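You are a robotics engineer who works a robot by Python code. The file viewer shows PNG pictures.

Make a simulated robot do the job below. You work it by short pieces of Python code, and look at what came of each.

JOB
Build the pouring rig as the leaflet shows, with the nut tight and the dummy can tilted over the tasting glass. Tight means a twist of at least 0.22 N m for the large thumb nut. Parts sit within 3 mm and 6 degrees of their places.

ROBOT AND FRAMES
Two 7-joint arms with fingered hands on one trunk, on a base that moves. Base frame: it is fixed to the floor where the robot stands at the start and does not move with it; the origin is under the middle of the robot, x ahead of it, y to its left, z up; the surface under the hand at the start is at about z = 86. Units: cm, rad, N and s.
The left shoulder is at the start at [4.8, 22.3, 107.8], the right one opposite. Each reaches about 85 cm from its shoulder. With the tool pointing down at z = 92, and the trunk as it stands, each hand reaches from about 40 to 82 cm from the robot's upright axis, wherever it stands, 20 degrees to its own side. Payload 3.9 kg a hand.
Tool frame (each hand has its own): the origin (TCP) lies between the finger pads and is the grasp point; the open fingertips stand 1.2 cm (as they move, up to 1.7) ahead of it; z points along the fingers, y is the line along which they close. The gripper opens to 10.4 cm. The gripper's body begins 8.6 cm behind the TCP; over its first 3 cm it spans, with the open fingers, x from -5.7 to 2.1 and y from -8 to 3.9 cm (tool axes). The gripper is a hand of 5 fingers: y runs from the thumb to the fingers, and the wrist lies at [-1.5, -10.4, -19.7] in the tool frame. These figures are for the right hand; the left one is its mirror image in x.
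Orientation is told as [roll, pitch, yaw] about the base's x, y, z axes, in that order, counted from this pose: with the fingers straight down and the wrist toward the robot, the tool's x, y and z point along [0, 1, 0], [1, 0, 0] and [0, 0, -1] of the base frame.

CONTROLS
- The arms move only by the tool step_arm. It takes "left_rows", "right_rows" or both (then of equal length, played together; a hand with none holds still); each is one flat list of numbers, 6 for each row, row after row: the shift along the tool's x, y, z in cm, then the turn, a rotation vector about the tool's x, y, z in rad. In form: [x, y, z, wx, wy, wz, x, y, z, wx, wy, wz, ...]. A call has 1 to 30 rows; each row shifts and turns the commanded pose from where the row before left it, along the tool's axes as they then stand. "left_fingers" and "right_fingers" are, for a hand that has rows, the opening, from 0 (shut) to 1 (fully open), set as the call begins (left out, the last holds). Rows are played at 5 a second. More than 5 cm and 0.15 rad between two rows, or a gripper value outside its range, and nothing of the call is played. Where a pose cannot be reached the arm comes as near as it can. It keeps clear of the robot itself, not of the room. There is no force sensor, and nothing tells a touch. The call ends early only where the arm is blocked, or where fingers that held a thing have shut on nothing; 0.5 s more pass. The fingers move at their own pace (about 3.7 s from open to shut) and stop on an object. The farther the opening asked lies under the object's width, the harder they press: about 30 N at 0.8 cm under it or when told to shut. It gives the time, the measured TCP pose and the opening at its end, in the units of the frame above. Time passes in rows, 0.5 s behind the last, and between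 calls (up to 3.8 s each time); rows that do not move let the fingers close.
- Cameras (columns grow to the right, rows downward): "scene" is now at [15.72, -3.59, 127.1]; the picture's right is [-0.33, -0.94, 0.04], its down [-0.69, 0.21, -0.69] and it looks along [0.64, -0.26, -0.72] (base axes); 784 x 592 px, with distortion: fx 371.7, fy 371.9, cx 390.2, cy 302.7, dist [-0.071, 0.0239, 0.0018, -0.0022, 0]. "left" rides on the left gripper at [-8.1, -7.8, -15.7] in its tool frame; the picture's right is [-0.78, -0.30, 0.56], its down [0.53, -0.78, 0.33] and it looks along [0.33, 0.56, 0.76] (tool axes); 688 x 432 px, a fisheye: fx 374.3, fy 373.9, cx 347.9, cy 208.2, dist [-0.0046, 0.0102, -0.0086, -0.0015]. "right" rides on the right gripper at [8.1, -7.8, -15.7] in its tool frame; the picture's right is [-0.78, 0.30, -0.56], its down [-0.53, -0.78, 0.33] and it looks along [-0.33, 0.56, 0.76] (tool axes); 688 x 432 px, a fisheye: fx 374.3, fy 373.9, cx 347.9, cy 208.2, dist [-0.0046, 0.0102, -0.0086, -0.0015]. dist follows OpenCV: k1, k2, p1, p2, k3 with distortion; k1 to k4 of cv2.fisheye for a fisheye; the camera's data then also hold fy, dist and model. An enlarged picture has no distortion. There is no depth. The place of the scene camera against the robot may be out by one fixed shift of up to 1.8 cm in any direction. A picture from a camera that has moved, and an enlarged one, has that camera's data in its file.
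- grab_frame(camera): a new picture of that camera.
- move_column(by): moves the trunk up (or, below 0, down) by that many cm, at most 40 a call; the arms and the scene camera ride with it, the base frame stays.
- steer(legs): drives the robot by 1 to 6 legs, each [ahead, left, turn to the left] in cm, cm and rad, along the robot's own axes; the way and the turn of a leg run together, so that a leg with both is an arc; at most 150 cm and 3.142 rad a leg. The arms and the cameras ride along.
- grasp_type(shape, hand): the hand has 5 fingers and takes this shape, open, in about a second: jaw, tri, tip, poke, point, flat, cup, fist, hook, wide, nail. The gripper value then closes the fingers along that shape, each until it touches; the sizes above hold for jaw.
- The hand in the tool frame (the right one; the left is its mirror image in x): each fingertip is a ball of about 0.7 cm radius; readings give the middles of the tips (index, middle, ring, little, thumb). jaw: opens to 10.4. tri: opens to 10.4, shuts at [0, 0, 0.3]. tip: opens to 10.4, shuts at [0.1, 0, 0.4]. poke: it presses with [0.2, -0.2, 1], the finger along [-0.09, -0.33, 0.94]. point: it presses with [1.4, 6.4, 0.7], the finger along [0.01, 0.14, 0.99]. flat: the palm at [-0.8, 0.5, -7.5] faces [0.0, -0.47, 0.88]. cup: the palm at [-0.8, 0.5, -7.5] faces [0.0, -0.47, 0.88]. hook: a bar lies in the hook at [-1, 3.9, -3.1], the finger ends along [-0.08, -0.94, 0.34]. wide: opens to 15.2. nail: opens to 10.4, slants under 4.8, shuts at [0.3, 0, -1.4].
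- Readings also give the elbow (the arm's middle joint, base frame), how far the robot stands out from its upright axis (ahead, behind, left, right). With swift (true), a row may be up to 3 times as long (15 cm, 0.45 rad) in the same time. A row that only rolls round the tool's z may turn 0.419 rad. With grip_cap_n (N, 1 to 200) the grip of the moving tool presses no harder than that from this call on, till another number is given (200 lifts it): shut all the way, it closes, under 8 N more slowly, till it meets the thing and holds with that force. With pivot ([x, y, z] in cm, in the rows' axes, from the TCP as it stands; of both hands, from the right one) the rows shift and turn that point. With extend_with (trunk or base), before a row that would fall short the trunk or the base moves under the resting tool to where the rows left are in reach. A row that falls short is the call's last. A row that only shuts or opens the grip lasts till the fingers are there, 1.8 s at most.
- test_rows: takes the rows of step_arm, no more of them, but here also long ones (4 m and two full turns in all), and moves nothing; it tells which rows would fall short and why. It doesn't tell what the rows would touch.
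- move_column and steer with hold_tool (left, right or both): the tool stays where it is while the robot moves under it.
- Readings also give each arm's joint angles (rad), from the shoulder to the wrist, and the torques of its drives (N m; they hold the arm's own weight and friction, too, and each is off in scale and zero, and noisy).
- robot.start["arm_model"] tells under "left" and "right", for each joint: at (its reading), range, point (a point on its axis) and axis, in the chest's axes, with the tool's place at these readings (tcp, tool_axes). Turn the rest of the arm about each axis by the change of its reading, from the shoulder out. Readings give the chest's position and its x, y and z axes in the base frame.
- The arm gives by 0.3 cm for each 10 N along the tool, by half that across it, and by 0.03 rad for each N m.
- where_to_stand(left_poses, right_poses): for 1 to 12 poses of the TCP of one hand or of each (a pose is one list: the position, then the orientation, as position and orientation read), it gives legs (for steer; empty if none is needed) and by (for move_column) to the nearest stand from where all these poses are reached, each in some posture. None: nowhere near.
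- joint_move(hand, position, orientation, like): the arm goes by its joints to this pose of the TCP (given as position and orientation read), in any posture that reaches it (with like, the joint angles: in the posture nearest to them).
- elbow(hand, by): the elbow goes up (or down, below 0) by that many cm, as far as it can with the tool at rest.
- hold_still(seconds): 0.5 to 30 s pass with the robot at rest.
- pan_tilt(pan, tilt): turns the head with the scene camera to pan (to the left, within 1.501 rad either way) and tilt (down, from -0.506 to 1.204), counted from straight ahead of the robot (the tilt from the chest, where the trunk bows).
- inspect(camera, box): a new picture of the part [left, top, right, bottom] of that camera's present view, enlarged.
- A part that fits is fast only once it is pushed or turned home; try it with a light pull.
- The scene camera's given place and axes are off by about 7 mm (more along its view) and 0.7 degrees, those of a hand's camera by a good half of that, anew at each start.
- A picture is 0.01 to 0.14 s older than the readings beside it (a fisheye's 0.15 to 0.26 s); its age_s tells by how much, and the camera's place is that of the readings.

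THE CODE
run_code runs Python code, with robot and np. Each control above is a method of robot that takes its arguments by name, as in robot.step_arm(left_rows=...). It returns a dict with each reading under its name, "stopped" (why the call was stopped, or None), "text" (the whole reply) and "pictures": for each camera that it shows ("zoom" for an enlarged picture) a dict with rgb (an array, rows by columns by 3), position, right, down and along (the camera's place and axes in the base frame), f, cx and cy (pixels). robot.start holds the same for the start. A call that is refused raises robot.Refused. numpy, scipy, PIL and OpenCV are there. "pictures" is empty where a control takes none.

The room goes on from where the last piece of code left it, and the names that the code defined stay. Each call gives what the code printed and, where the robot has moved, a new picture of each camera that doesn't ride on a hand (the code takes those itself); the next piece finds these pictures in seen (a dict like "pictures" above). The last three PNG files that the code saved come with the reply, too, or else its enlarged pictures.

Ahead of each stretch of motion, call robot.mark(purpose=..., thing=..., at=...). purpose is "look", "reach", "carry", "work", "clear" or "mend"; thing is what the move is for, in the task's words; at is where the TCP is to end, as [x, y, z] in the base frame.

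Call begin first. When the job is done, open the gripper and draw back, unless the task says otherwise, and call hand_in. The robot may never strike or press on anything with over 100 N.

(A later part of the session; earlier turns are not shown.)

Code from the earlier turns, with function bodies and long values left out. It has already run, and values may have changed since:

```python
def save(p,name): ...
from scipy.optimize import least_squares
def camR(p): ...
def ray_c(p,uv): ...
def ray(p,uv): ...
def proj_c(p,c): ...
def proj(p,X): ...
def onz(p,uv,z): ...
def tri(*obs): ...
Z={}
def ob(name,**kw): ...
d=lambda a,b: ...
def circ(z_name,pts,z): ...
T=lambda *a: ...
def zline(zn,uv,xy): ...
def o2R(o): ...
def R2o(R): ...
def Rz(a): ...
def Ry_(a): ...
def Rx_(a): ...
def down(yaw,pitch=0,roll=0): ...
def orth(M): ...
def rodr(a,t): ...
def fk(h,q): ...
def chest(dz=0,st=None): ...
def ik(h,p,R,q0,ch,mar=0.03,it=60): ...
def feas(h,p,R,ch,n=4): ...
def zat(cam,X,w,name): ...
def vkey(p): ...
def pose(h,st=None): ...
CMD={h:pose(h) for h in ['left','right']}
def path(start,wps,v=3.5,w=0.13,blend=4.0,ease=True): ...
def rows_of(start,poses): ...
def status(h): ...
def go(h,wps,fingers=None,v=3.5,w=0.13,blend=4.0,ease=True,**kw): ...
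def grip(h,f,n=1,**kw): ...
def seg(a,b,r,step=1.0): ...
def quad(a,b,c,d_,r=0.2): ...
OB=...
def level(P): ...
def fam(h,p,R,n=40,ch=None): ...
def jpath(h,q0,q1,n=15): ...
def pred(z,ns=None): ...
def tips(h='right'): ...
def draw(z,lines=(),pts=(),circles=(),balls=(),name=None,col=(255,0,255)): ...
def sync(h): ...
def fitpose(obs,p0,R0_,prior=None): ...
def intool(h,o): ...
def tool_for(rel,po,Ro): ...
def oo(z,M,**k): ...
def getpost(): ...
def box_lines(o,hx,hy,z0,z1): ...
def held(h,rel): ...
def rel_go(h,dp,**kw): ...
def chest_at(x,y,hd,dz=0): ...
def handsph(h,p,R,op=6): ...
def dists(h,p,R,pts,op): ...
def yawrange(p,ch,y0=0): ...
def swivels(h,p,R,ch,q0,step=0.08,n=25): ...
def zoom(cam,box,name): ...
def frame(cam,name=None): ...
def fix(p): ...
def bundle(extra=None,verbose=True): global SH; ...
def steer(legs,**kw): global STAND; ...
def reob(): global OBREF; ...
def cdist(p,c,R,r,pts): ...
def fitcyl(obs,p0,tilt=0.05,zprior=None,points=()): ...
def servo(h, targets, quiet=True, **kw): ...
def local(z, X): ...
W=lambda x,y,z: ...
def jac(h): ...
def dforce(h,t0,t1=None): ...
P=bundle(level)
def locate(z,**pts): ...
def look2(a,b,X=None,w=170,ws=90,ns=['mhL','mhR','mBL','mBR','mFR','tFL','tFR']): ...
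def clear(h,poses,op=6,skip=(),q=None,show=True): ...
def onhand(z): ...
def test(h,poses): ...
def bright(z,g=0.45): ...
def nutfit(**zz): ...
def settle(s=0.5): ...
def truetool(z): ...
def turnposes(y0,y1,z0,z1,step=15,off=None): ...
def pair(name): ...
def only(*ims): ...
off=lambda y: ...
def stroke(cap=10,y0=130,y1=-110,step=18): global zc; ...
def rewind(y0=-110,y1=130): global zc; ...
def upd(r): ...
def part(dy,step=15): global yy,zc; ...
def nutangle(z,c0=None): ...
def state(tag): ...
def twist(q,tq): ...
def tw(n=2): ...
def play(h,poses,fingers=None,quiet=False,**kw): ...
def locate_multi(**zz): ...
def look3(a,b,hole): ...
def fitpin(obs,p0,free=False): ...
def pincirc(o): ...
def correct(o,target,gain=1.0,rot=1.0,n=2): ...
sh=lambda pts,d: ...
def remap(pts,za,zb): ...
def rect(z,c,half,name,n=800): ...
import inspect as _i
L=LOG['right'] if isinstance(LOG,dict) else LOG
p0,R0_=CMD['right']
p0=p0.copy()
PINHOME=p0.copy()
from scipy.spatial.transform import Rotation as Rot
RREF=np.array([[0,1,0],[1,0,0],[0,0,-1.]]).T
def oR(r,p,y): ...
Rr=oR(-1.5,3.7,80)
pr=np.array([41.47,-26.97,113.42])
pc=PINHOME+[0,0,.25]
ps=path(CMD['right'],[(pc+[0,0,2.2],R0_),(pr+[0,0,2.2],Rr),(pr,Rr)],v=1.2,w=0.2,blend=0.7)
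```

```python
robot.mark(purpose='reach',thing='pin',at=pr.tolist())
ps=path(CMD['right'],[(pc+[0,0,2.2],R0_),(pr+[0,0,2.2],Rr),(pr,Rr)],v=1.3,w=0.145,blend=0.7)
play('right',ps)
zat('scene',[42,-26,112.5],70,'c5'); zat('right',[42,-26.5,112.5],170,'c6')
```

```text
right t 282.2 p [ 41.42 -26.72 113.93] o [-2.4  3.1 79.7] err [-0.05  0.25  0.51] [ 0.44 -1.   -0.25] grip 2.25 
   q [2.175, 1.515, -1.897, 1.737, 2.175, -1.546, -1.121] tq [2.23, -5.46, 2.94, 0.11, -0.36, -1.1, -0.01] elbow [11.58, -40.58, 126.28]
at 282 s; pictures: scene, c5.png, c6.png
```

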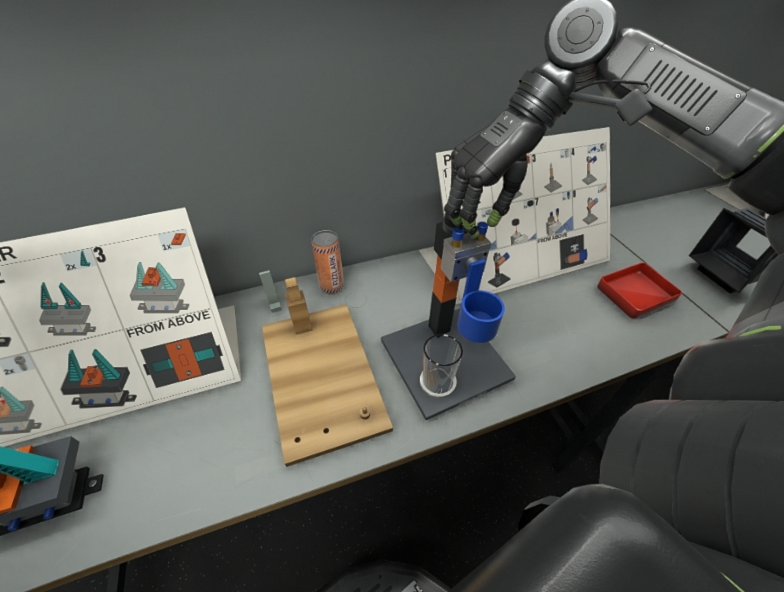

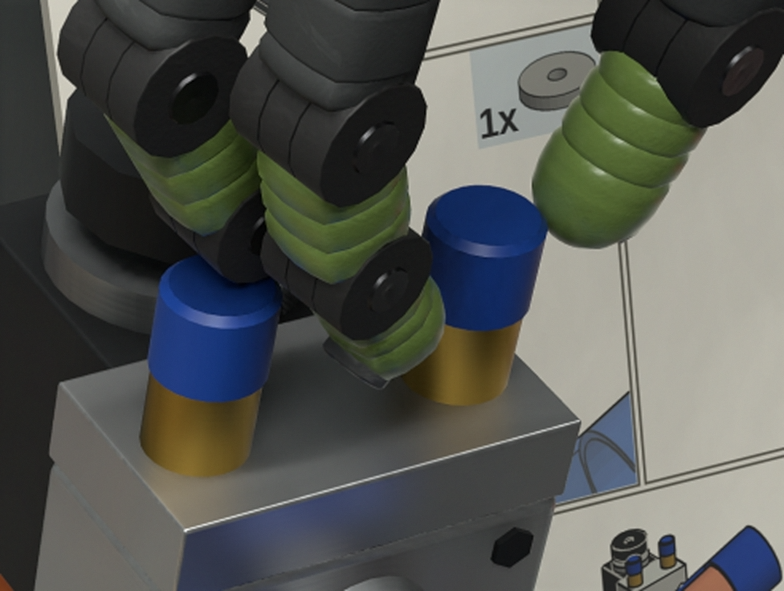

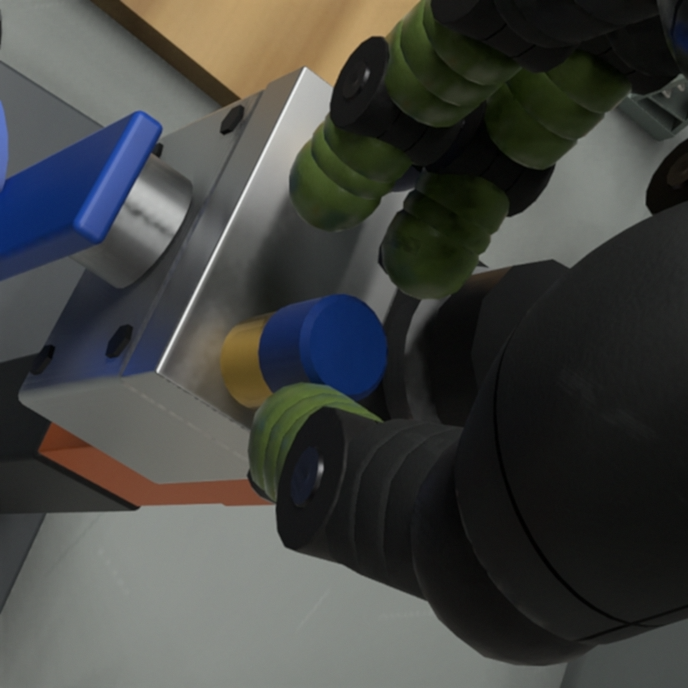

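```python
pr2=pr+[0,-0.1,0.05]
robot.mark(purpose='mend',thing='pin',at=pr2.tolist())
play('right',[(pr2+[0,0,.45],Rr),(pr2+[0,0,.45],Rr),(pr2+[0,0,.25],Rr),(pr2,Rr)],fingers=0.13)
zat('scene',[42,-26,112.5],70,'c5'); zat('right',[42,-26.5,112.5],170,'c6')
```

```text
right t 283.5 p [ 41.34 -27.11 113.69] o [-2.2  3.7 79.8] err [-0.13 -0.04  0.22] [-0.14 -0.66 -0.2 ] grip 1.48 
   q [2.171, 1.515, -1.895, 1.737, 2.166, -1.553, -1.121] tq [4.07, -6.99, 4.85, 0.75, 0.77, 0.16, 0.07] elbow [11.58, -40.58, 126.28]
at 284 s; pictures: scene, c5.png, c6.png
```

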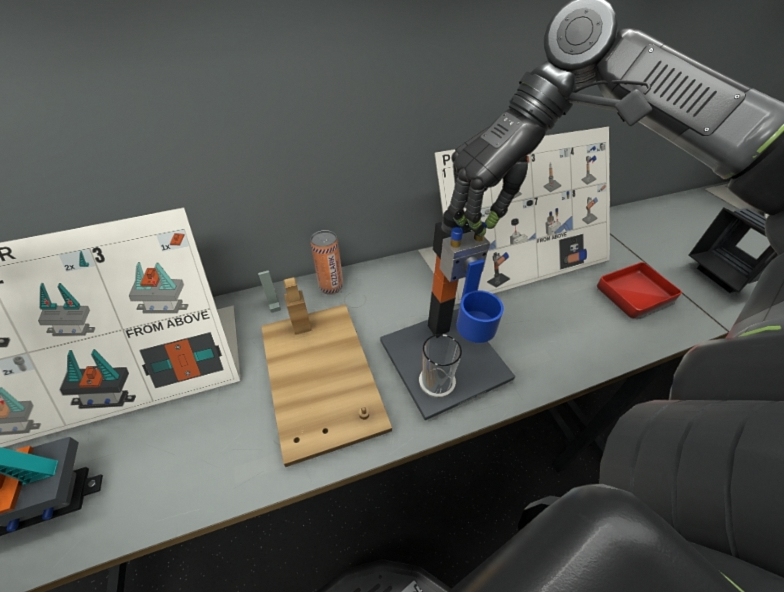

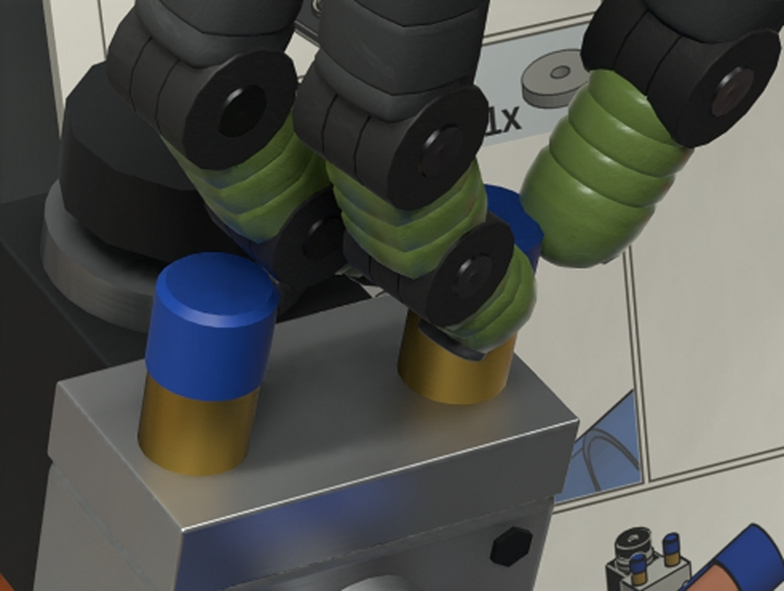

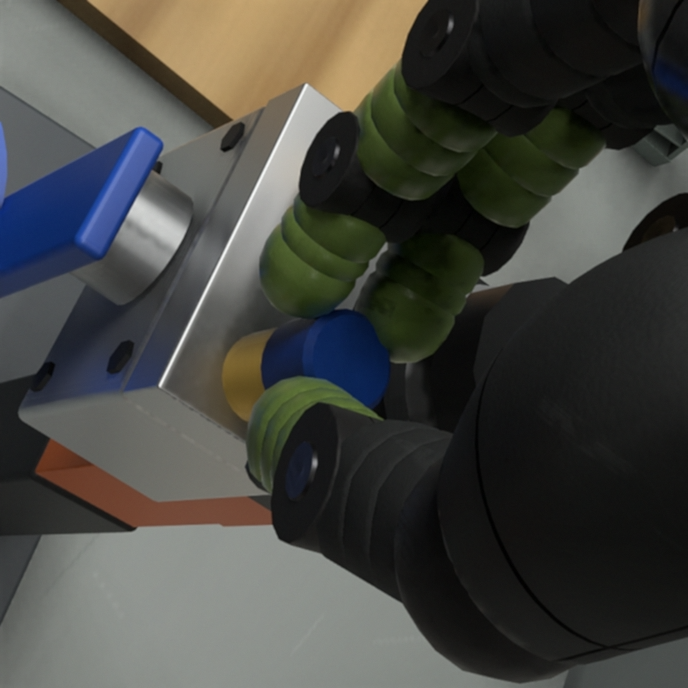

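```python
print(np.round(tips(),2))
print('pin top',T('c5',(484,218),'c6',(347,363)))
print('index',T('c5',(482,297),'c6',(308,272)))
print('thumb',T('c5',(577,212),'c6',(296,440)))
print('corner FR',T('c5',(578,420),'c6',(161,386)), 'FL',T('c5',(183,530),'c6',(306,86)))
print(P['mFR'],P['mFL'])
```

```text
[[ 40.69 -26.2  113.38]
 [ 42.36 -26.12 113.5 ]
 [ 43.55 -27.8  120.15]
 [ 44.57 -27.93 120.77]
 [ 41.11 -28.27 113.56]]
pin top (array([ 41.789, -27.23 , 113.248]), [0.053, 0.053])
index (array([ 40.828, -26.184, 113.145]), [0.03, 0.03])
thumb (array([ 41.321, -28.444, 113.103]), [0.066, 0.066])
corner FR (array([ 40.142, -27.83 , 110.909]), [0.024, 0.024]) FL (array([ 41.436, -22.265, 110.879]), [0.035, 0.035])
[ 40.041 -27.662 111.051] [ 41.368 -22.116 111.044]
at 284 s; pictures: none, as the robot has not moved
```

```python
pr3=pr2+[0.15,-0.08,-0.07]
robot.mark(purpose='reach',thing='pin',at=pr3.tolist())
play('right',[(pr3+[0,0,.15],Rr),(pr3,Rr)],fingers=0.16)
if pose('right')[0][2]<113.56:
    grip('right',0.0,3,grip_cap_n=12)
zat('scene',[42,-26,112.5],70,'c5'); zat('right',[42,-26.5,112.5],170,'c6')
```

```text
right t 284.5 p [ 41.38 -27.05 113.54] o [-2.1  3.3 79.9] err [-0.24  0.1   0.14] [ 0.32 -0.68 -0.03] grip 1.65 
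   q [2.168, 1.513, -1.897, 1.731, 2.171, -1.55, -1.126] tq [4.78, -6.88, 5.27, -0.71, 0.2, 0.38, -0.04] elbow [11.55, -40.61, 126.35]
right t 286.3 p [ 41.43 -27.09 113.53] o [-2.   3.3 79.9] err [-0.19  0.06  0.13] [ 0.28 -0.56 -0.1 ] grip 0.82 
   q [2.168, 1.513, -1.897, 1.731, 2.171, -1.548, -1.126] tq [5.12, -7.3, 5.34, -0.15, 0.31, 0.11, -0.01] elbow [11.55, -40.61, 126.35]
at 286 s; pictures: scene, c5.png, c6.png
```

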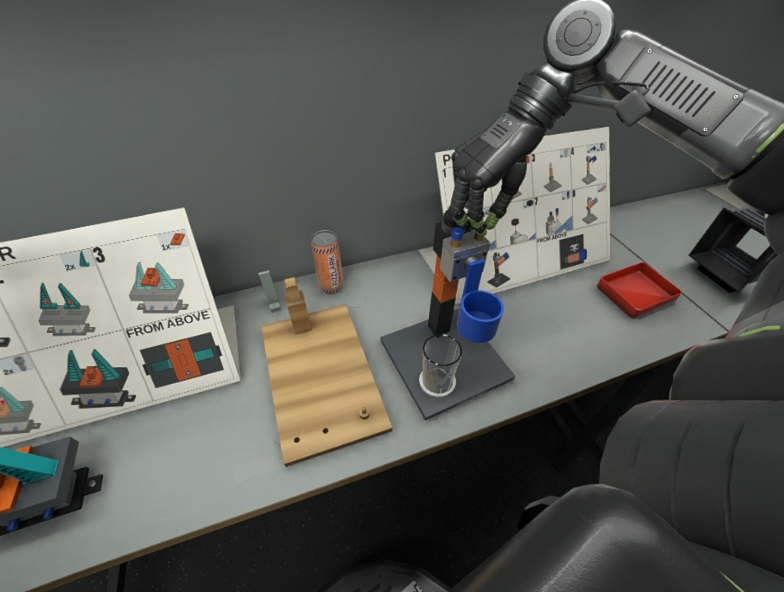

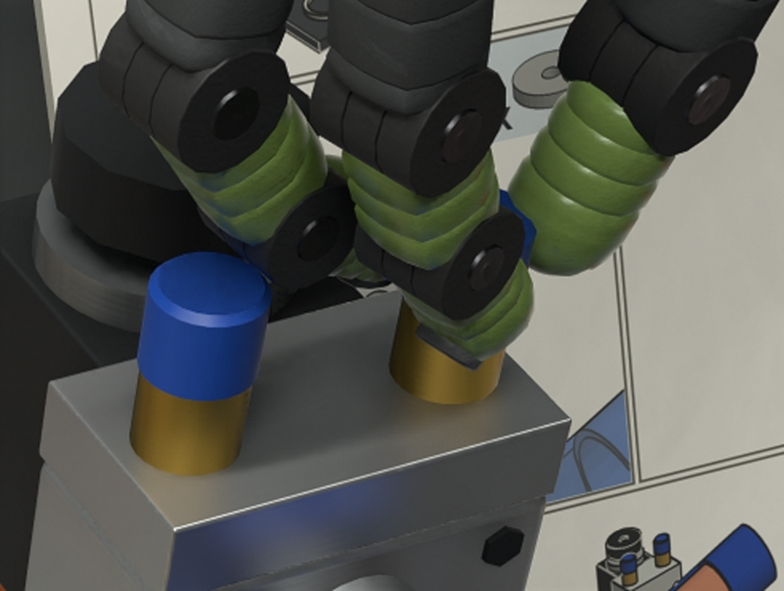

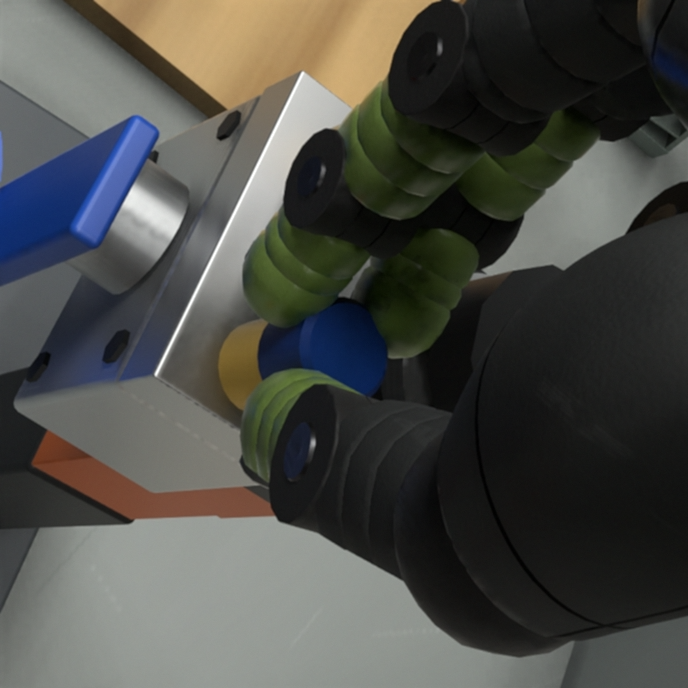

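```python
robot.mark(purpose='work',thing='pin',at=(pr3+[0,0,.55]).tolist())
play('right',[(pr3+[-.08,0,.3],Rr),(pr3+[-.1,0,.58],Rr)])
zat('scene',[42,-26,112.5],70,'c7'); zat('right',[42,-26.5,112.5],170,'c8')
```

```text
right t 286.9 p [ 41.48 -27.15 113.65] o [-1.7  3.6 79.8] err [-0.04  0.   -0.33] [ 0.05 -0.23 -0.23] grip 0.82 
   q [2.166, 1.51, -1.895, 1.728, 2.171, -1.557, -1.122] tq [8.7, -8.37, 8.68, -1.75, 0.56, 0.83, 0.0] elbow [11.87, -40.24, 126.37]
at 287 s; pictures: scene, c7.png, c8.png
```

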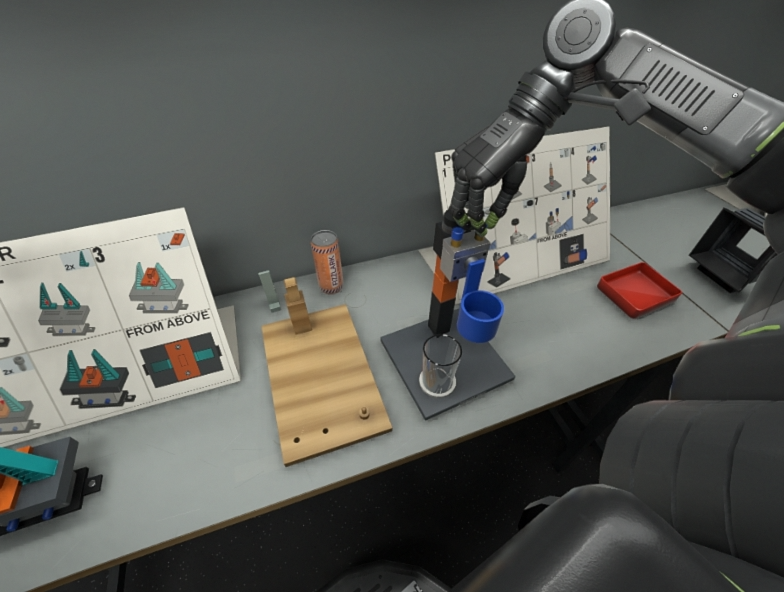

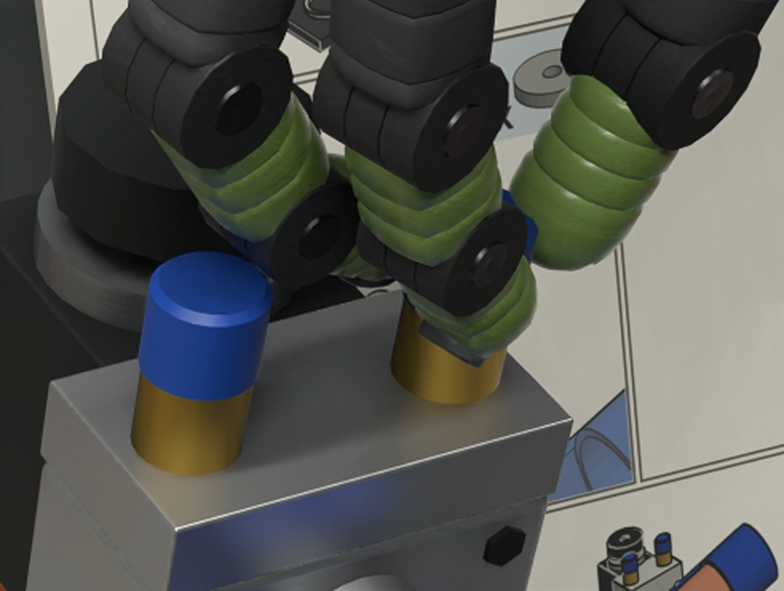

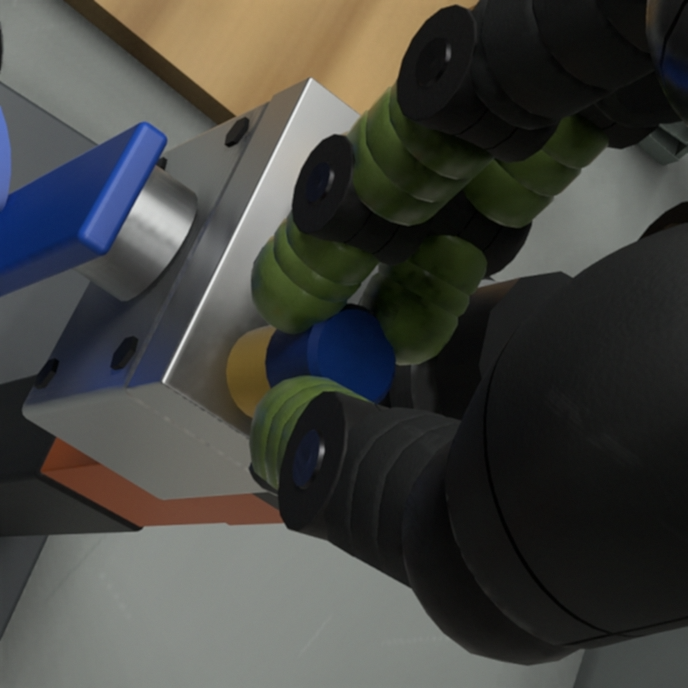

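```python
print(circ('c3',[(274,133),(458,115),(372,68),(300,90),(430,80),(285,160),(445,146)],99.1))
print(onz(Z['c3'],(420,528),86.0), onz(Z['c3'],(492,328),86.0), onz(Z['c3'],(310,372),86.0), onz(Z['c3'],(783,263),86.0))
import dis
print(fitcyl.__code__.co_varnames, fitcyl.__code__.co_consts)
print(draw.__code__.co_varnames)
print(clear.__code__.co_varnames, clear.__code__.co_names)
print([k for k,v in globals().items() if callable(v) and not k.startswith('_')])
```

```text
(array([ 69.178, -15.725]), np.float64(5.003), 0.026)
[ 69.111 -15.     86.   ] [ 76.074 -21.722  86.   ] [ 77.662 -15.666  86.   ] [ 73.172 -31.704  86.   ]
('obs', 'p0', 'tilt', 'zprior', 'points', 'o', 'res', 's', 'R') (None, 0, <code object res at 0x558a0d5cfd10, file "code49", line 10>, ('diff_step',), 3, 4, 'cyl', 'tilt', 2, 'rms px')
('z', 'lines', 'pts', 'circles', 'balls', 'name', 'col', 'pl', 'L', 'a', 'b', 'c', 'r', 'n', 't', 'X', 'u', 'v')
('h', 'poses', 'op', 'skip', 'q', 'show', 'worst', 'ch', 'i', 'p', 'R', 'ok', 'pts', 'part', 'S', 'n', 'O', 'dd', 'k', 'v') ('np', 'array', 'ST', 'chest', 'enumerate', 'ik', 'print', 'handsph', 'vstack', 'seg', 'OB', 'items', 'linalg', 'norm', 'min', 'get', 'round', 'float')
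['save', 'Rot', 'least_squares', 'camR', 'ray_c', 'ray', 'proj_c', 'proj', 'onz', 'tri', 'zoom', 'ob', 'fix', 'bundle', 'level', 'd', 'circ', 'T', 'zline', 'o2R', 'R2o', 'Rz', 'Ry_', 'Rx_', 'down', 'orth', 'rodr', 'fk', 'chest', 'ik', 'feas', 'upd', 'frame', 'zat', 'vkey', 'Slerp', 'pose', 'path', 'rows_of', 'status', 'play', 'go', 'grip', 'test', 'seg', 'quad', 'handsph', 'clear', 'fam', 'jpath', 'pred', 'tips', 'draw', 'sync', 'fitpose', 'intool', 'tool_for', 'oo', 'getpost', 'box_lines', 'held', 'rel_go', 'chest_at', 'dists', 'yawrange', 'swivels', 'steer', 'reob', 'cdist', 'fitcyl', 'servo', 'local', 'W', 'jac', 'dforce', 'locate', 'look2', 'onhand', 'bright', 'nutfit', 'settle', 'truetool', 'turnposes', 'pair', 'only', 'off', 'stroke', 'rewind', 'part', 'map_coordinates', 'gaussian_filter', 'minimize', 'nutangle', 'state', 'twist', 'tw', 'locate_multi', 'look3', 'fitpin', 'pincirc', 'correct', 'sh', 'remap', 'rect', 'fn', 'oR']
at 287 s; pictures: none, as the robot has not moved
```

```python
import cv2
from PIL import Image
def ring(c,r,n=(0,0,1),N=72):
    n=np.array(n,float);n/=np.linalg.norm(n);u=np.cross(n,[1,0,0.01]);u/=np.linalg.norm(u);v=np.cross(n,u)
    t=np.linspace(0,2*np.pi,N+1);return np.array(c)+r*(np.cos(t)[:,None]*u+np.sin(t)[:,None]*v)
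def overlay(z,curves,name='o',col=(255,0,255),shift=(0,0,0)):
    im=np.ascontiguousarray(Z[z]['rgb']).copy()
    for C in curves:
        uv=np.array([proj(Z[z],np.array(X)+shift) for X in C]).reshape(-1,2)
        cv2.polylines(im,[np.round(uv*16).astype(np.int32)],False,col,1,cv2.LINE_AA,4)
    Image.fromarray(im).save(name+'.png')
def raydist(z,uv,c,n=(0,0,1)):
    o=np.array(Z[z]['position']); d_=np.array(onz(Z[z],uv,0))-o; d_/=np.linalg.norm(d_)
    m=np.cross(d_,n); return abs((np.array(c)-o)@m)/np.linalg.norm(m)
rim=[(274,133),(458,115),(372,68),(300,90),(430,80),(285,160),(445,146)]
sil=[(284,216),(310,368),(325,445),(474,200),(491,326),(503,430)]
def res(x):
    c=[x[0],x[1],0]
    r=[np.linalg.norm(onz(Z['c3'],u,x[2])[:2]-x[:2])-x[3] for u in rim]
    r+=[raydist('c3',u,c)-x[4] for u in sil]
    r+=[(x[2]-99.1)*.3]
    return r
s=least_squares(res,[69.2,-15.7,99.1,2.5,2.6]);print(s.x,np.round(s.fun,2))
c=s.x
overlay('c3',[ring([c[0],c[1],c[2]],c[3]),ring([c[0],c[1],86.6],c[4]),ring([c[0],c[1],86.0],c[4]-.35),ring([c[0],c[1],98.0],c[4])])
```

```text
[ 72.001 -16.545  99.103   2.635   2.799] [-0.04 -0.02  0.03 -0.01 -0.01  0.07 -0.02 -0.05  0.02  0.01 -0.02  0.03  0.01  0.  ]
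at 287 s; pictures: o.png
```

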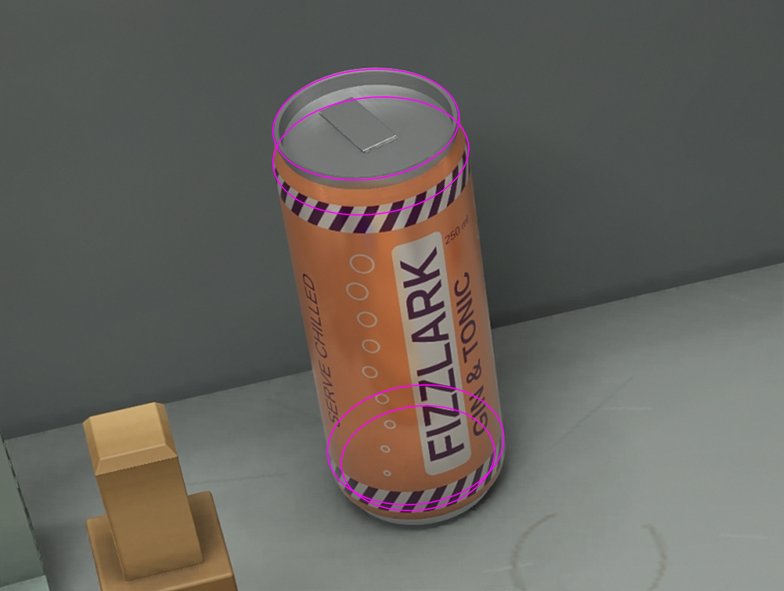

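```python
FZ=lambda z: fix(Z[z])
def overlay(z,curves,name='o',col=(255,0,255),shift=(0,0,0)):
    im=np.ascontiguousarray(Z[z]['rgb']).copy(); f=FZ(z)
    for C in curves:
        uv=np.array([proj(f,np.array(X)+shift) for X in C]).reshape(-1,2)
        cv2.polylines(im,[np.round(uv*16).astype(np.int32)],False,col,1,cv2.LINE_AA,4)
    Image.fromarray(im).save(name+'.png')
def raydist(z,uv,c,n=(0,0,1)):
    f=FZ(z);o=np.array(f['position']); d_=np.array(onz(f,uv,0))-o; d_/=np.linalg.norm(d_)
    m=np.cross(d_,n); return abs((np.array(c)-o)@m)/np.linalg.norm(m)
bot=[(420,526),(390,523),(455,518)]
def res(x):
    c=[x[0],x[1],0]
    r=[np.linalg.norm(onz(FZ('c3'),u,x[2])[:2]-x[:2])-x[3] for u in rim]
    r+=[raydist('c3',u,c)-x[4] for u in sil]
    r+=[np.linalg.norm(onz(FZ('c3'),u,86.0)[:2]-x[:2])-(x[4]-.35) for u in bot]
    return r
s=least_squares(res,[69.2,-15.7,99.1,2.5,2.6]);print(s.x,np.round(s.fun,2))
c=s.x
overlay('c3',[ring([c[0],c[1],c[2]],c[3]),ring([c[0],c[1],86.6],c[4]),ring([c[0],c[1],86.0],c[4]-.35),ring([c[0],c[1],98.0],c[4])])
print([np.round(onz(FZ('c3'),u,86.0),1) for u in [(492,328),(310,372),(783,263)]])
print(OB['wall'][:,:2].min(0),OB['wall'][:,:2].max(0))
```

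```text
[ 68.946 -15.633  99.285   2.491   2.664] [-0.03  0.    0.02 -0.01 -0.    0.05 -0.03 -0.06  0.03  0.02 -0.02  0.03  0.01  0.   -0.03  0.02]
[array([ 73.5, -20.9,  86. ]), array([ 75., -15.,  86.]), array([ 70.7, -30.5,  86. ])]
[ 62.385 -57.966] [88.515 31.832]
at 287 s; pictures: o.png
```

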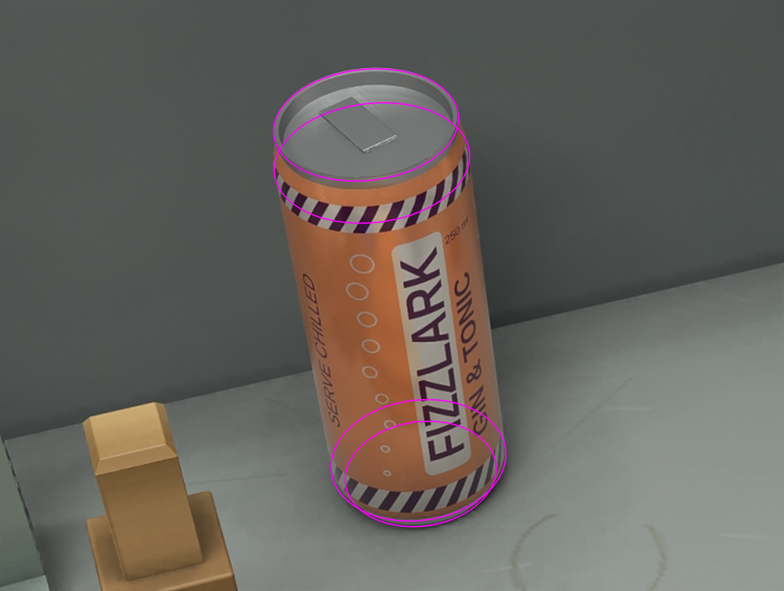

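```python
CAN=np.array([68.95,-15.63,99.35])
OB['pins']=np.array([[*P[k][:2],z_,.8] for k in('mhL','mhR') for z_ in(111,111.9,112.7)]+[[45.82,-26.04,111.5,1.9]])
wn=np.array([np.cos(np.radians(-15.5)),np.sin(np.radians(-15.5)),0]); w0=np.array([73.5,-20.9,86])
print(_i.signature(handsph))
def Rlean(yaw,lean,side=0):
    # lean>0: top of the hand toward +tool x (robot side); side>0: top toward the fingers' side (left)
    R=oR(0,0,yaw)
    return R@Rot.from_rotvec([0,-np.radians(lean),0]).as_matrix()@Rot.from_rotvec([np.radians(side),0,0]).as_matrix()
print(np.round(Rlean(75,15,10),2))
for yaw in (70,77):
  for lean in (10,15,20):
    R=Rlean(yaw,lean); p=CAN+[0,0,-1.9]
    print(yaw,lean); clear('right',[(p+[0,0,8],R),(p,R)],op=7.5,skip=('can',))
    q=ik('right',p,R,np.array(L[-1][1]),chest()); print(q)
    p2=np.array([36.2,-23.8,110.9])
    for z_ in (110.9,118,126):
        p2[2]=z_; print('  cup',z_,ik('right',p2,R,np.array(L[-1][1]),chest()))
print([ (j['range']) for j in robot.start['arm_model']['right']['joints']] if 'joints' in robot.start['arm_model']['right'] else robot.start['arm_model']['right'].keys())
```

```text
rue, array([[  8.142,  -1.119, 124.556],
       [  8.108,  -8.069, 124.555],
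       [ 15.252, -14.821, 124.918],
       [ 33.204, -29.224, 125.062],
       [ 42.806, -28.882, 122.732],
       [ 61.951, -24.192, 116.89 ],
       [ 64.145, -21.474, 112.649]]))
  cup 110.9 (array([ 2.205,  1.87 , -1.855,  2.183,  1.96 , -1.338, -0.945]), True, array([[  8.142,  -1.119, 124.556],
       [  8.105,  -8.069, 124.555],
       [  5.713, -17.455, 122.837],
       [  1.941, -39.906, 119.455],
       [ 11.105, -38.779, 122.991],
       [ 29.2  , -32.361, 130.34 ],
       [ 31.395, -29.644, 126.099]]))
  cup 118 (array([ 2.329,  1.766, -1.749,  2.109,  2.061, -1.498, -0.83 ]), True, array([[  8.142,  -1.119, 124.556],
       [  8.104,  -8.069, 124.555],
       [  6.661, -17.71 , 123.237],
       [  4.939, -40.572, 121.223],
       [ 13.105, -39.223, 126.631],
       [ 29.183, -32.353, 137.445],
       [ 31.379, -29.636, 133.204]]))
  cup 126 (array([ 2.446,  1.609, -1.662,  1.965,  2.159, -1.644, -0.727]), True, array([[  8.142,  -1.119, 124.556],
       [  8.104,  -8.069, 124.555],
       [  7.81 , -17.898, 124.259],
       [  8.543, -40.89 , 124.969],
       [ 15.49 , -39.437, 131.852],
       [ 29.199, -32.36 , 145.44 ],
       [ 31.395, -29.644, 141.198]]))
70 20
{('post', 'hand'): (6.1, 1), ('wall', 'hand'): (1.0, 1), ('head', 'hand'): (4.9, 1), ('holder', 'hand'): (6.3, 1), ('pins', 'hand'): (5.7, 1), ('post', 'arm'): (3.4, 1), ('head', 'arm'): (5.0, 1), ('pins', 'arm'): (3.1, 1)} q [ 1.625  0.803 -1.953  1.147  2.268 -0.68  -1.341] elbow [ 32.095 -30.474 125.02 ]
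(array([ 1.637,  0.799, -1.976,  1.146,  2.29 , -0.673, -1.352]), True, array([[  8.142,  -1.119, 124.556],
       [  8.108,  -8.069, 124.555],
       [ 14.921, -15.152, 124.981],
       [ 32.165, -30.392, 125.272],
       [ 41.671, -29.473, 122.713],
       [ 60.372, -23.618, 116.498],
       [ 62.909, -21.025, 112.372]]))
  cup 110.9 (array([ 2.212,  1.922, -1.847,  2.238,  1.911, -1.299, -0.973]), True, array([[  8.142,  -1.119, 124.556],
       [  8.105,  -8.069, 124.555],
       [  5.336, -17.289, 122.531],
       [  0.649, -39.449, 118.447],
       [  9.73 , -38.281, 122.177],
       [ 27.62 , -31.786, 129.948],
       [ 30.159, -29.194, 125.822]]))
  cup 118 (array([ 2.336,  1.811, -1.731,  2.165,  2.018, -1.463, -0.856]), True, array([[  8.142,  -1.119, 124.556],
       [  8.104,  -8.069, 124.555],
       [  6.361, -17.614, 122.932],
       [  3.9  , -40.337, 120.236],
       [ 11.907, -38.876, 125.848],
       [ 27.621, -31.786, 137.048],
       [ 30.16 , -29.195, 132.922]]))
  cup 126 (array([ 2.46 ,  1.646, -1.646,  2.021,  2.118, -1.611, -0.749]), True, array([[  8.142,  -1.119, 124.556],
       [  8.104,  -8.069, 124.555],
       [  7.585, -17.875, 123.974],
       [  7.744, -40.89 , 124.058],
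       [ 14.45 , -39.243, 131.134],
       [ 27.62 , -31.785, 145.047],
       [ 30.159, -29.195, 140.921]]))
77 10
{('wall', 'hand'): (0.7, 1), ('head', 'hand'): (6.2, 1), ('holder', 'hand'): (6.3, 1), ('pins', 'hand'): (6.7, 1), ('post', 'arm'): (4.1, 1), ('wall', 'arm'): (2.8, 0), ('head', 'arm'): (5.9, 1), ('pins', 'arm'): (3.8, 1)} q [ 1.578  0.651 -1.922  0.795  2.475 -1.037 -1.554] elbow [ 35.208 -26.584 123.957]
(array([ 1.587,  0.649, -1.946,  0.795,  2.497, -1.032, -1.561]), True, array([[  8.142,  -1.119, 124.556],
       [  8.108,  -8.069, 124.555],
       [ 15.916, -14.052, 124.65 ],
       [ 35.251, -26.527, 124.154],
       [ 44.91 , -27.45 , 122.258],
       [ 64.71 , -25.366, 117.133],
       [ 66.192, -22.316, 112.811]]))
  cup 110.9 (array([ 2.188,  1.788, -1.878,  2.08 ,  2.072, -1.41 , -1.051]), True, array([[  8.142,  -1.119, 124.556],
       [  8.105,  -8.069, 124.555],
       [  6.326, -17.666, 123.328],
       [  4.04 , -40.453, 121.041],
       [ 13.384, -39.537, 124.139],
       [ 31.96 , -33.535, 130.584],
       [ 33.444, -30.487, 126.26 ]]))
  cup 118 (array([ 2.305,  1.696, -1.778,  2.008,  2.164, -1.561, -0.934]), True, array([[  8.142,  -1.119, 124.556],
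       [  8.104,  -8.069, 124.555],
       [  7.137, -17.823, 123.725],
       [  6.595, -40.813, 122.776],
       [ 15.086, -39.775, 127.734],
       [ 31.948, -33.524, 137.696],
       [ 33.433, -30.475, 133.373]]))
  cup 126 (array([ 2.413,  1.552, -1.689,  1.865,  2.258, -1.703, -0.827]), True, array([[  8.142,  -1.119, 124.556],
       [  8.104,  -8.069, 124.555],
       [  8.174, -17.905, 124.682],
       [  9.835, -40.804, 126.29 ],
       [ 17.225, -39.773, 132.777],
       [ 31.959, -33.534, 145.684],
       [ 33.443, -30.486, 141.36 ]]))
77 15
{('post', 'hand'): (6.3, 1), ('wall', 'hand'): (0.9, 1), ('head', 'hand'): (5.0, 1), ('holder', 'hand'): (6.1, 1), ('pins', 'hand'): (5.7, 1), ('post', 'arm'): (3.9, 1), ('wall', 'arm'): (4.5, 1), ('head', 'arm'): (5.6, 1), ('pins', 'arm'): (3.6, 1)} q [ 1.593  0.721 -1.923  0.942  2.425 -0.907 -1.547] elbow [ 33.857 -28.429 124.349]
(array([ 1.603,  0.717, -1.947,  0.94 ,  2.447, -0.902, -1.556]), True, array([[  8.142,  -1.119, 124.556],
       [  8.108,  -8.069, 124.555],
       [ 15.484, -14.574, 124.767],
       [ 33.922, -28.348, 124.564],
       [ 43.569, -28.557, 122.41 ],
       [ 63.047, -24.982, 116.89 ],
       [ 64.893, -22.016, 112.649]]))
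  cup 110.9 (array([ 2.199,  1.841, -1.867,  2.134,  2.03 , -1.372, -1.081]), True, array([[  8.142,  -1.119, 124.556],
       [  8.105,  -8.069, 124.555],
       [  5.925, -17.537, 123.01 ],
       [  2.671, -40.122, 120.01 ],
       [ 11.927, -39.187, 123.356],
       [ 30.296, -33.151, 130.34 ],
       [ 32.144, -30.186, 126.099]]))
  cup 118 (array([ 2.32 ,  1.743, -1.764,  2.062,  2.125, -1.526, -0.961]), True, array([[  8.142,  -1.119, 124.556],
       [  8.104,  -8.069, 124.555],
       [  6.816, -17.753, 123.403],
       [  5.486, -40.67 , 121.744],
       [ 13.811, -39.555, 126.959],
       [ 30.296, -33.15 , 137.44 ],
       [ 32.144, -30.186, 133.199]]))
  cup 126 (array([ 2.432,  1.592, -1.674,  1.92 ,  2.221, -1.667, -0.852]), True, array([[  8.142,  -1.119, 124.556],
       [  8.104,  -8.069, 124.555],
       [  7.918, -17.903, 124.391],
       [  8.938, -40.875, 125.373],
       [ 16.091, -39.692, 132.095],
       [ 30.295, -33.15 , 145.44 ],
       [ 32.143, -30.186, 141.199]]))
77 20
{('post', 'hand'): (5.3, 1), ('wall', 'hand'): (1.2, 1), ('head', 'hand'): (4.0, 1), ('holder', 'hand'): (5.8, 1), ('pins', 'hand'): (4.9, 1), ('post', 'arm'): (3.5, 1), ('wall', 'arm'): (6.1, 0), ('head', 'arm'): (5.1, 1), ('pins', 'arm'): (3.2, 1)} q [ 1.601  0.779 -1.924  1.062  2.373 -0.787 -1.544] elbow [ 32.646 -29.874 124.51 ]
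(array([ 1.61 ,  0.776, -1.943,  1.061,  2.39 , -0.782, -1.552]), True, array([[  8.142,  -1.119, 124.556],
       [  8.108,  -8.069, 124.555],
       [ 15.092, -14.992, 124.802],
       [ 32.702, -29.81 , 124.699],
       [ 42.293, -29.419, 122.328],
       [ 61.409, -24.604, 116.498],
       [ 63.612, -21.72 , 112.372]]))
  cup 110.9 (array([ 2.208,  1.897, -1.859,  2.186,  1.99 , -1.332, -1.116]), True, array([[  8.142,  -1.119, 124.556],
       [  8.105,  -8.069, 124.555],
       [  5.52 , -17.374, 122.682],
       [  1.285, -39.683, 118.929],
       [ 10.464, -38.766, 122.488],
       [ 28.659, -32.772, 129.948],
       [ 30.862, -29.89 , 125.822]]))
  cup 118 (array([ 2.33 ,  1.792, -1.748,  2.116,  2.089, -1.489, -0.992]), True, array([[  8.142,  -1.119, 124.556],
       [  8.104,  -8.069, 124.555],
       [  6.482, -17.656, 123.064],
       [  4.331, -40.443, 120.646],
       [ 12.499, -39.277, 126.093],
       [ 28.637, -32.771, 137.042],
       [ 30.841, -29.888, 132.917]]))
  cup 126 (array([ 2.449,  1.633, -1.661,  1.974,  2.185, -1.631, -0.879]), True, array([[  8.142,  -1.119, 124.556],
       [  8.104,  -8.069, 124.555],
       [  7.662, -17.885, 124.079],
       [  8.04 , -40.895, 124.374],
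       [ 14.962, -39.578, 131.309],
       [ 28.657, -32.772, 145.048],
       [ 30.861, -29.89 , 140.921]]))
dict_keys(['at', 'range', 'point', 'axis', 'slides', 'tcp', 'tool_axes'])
at 287 s; pictures: none, as the robot has not moved
```

```python
RNG=np.array(robot.start['arm_model']['right']['range']);print(RNG.T)
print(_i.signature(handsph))
qn=np.array(L[-1][1])
for yaw in (62,70,77):
  for lean in (15,22,28):
   for side in (0,6):
    R=Rlean(yaw,lean,side); p=CAN+[0,0,-1.9]
    print(yaw,lean,side,end=' '); clear('right',[(p+[0,0,8],R),(p,R)],op=7.2,skip=('can','holder','head','post'))
p_,R_=pose('right'); print(np.round((tips()-p_)@R_,2))
```

```text
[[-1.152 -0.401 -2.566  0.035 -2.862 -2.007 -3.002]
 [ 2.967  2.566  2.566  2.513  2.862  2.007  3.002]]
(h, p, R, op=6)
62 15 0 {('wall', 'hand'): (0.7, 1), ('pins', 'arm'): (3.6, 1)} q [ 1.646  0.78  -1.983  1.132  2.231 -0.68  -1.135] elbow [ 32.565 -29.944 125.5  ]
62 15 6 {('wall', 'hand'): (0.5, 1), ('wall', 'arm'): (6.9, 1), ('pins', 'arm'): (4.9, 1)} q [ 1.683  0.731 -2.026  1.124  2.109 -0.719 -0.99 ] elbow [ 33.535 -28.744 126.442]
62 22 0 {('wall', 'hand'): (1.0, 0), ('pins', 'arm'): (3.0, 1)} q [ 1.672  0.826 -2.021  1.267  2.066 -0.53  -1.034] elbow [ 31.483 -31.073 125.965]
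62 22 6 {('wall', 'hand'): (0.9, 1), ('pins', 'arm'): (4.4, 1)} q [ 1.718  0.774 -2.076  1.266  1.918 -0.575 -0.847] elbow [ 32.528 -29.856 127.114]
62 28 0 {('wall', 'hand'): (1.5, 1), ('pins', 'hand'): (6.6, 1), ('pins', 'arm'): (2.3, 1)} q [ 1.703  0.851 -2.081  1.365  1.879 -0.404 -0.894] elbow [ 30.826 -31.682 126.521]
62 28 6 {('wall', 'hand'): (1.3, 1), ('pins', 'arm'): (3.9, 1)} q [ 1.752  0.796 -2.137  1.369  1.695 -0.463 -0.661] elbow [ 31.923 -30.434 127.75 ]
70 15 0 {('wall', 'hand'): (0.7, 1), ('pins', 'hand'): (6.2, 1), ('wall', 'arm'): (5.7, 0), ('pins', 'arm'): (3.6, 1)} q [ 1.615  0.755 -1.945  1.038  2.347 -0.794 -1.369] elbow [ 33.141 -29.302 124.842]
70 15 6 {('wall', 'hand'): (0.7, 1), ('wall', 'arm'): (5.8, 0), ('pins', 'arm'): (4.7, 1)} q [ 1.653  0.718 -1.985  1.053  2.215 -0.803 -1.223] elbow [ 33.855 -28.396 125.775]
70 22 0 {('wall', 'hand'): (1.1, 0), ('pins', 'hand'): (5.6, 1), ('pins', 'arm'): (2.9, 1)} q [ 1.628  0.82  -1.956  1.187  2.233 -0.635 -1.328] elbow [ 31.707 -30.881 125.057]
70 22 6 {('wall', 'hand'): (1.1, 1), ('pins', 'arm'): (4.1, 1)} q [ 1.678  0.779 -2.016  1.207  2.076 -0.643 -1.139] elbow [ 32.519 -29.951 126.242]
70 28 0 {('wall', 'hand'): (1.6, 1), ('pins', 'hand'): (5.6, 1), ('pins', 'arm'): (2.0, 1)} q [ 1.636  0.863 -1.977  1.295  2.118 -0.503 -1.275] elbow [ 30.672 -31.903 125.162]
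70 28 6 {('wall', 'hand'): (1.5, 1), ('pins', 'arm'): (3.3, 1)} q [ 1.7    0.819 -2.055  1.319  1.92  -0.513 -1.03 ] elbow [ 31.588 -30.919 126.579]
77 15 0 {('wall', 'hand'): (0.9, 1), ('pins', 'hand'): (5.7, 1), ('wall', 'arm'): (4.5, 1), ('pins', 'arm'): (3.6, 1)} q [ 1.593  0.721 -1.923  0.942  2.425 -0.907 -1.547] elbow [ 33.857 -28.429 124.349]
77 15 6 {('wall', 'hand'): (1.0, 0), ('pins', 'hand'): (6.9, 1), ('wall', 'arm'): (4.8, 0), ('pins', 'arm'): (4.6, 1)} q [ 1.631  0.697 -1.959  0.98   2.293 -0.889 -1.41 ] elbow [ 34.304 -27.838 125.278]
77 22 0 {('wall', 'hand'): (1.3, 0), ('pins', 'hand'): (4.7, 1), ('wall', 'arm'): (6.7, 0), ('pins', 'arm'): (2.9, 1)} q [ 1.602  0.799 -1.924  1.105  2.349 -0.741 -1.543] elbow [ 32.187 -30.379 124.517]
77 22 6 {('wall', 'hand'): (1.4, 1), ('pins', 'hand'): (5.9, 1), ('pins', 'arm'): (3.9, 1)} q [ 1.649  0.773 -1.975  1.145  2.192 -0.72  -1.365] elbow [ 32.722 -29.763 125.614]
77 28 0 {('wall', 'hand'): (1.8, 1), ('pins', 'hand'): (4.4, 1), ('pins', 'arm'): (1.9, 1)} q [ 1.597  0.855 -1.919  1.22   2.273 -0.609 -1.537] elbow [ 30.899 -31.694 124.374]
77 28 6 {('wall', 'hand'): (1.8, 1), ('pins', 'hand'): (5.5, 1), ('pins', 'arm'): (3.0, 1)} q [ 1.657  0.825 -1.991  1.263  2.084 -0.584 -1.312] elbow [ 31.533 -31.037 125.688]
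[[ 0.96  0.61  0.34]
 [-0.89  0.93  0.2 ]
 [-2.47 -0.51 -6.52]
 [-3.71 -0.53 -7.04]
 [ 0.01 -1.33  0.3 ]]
at 287 s; pictures: none, as the robot has not moved
```

```python
W_=OB['wall']; k=np.linalg.norm(W_[:,:2]-[74,-17],axis=1)<5
print('model wall offset',np.round((((W_[k,:3]-w0)@wn)-W_[k,3]).mean(),2), 'can to wall',(w0-CAN)@wn)
RC=Rlean(77,18)
pre=CAN+[0,0,2.6]
pl=pr3+[-.1,0,.3]
ps1=[(pl,Rr)]*3+[(pl+[0,0,.5],Rr),(pl+[0,0,1.6],Rr)]
ps2=path(ps1[-1],[(pl+[0.5,0.3,4.0],Rr),(np.array([56,-20,115.]),Rlean(77,12)),(pre+[-1,0.25,3],RC),(pre,RC)],v=3.2,blend=4)
clear('right',ps2[1:],op=7.3)
print(len(ps2),test('right',ps1+ps2))
```

```text
model wall offset -0.47 can to wall 5.792864804031645
{('post', 'hand'): (3.3, 2), ('wall', 'hand'): (1.3, 11), ('can', 'hand'): (2.2, 12), ('head', 'hand'): (4.5, 2), ('pins', 'hand'): (2.6, 0), ('post', 'arm'): (6.6, 12), ('wall', 'arm'): (5.4, 12), ('pins', 'arm'): (6.3, 12)} q [ 1.655  0.781 -1.86   1.048  2.308 -0.911 -1.453] elbow [ 32.577 -29.906 125.973]
every row is in reach
14 None
at 287 s; pictures: scene
```

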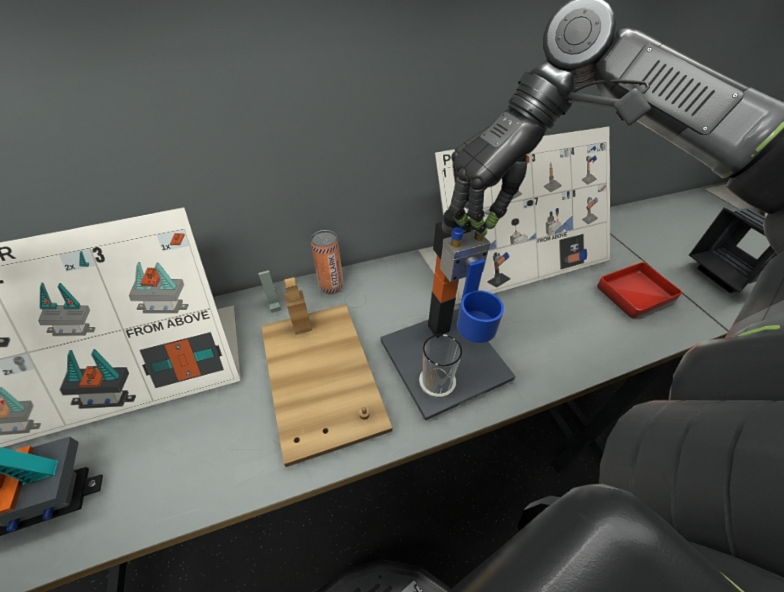

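```python
robot.mark(purpose='clear',thing='pin',at=ps1[-1][0].tolist())
play('right',ps1,fingers=0.17,quiet=True)
robot.mark(purpose='reach',thing='dummy can',at=pre.tolist())
play('right',ps2,fingers=0.70)
settle()
zat('scene',CAN+[0,0,-1],110,'c3'); zat('right',CAN+[0,0,-3],300,'c4')
```

```text
right t 291.7 p [ 69.16 -15.63 101.93] o [-18.2   0.1  76.9] err [ 0.21  0.   -0.02] [-0.09 -0.15 -0.11] grip 7.36 
   q [1.674, 0.787, -1.888, 1.066, 2.321, -0.895, -1.452] tq [18.32, -1.03, 7.24, -1.61, 0.46, 0.48, 0.04] elbow [32.47, -29.86, 126.42]
right t 292.2 p [ 69.15 -15.6  101.9 ] o [-18.2   0.1  76.9] err [ 0.2   0.03 -0.05] [-0.09 -0.15 -0.11] grip 7.36 
   q [1.674, 0.789, -1.888, 1.068, 2.321, -0.894, -1.45] tq [19.04, -0.22, 7.27, -1.78, 0.52, 0.37, 0.05] elbow [32.47, -29.86, 126.42]
at 292 s; pictures: scene, c3.png, c4.png
```

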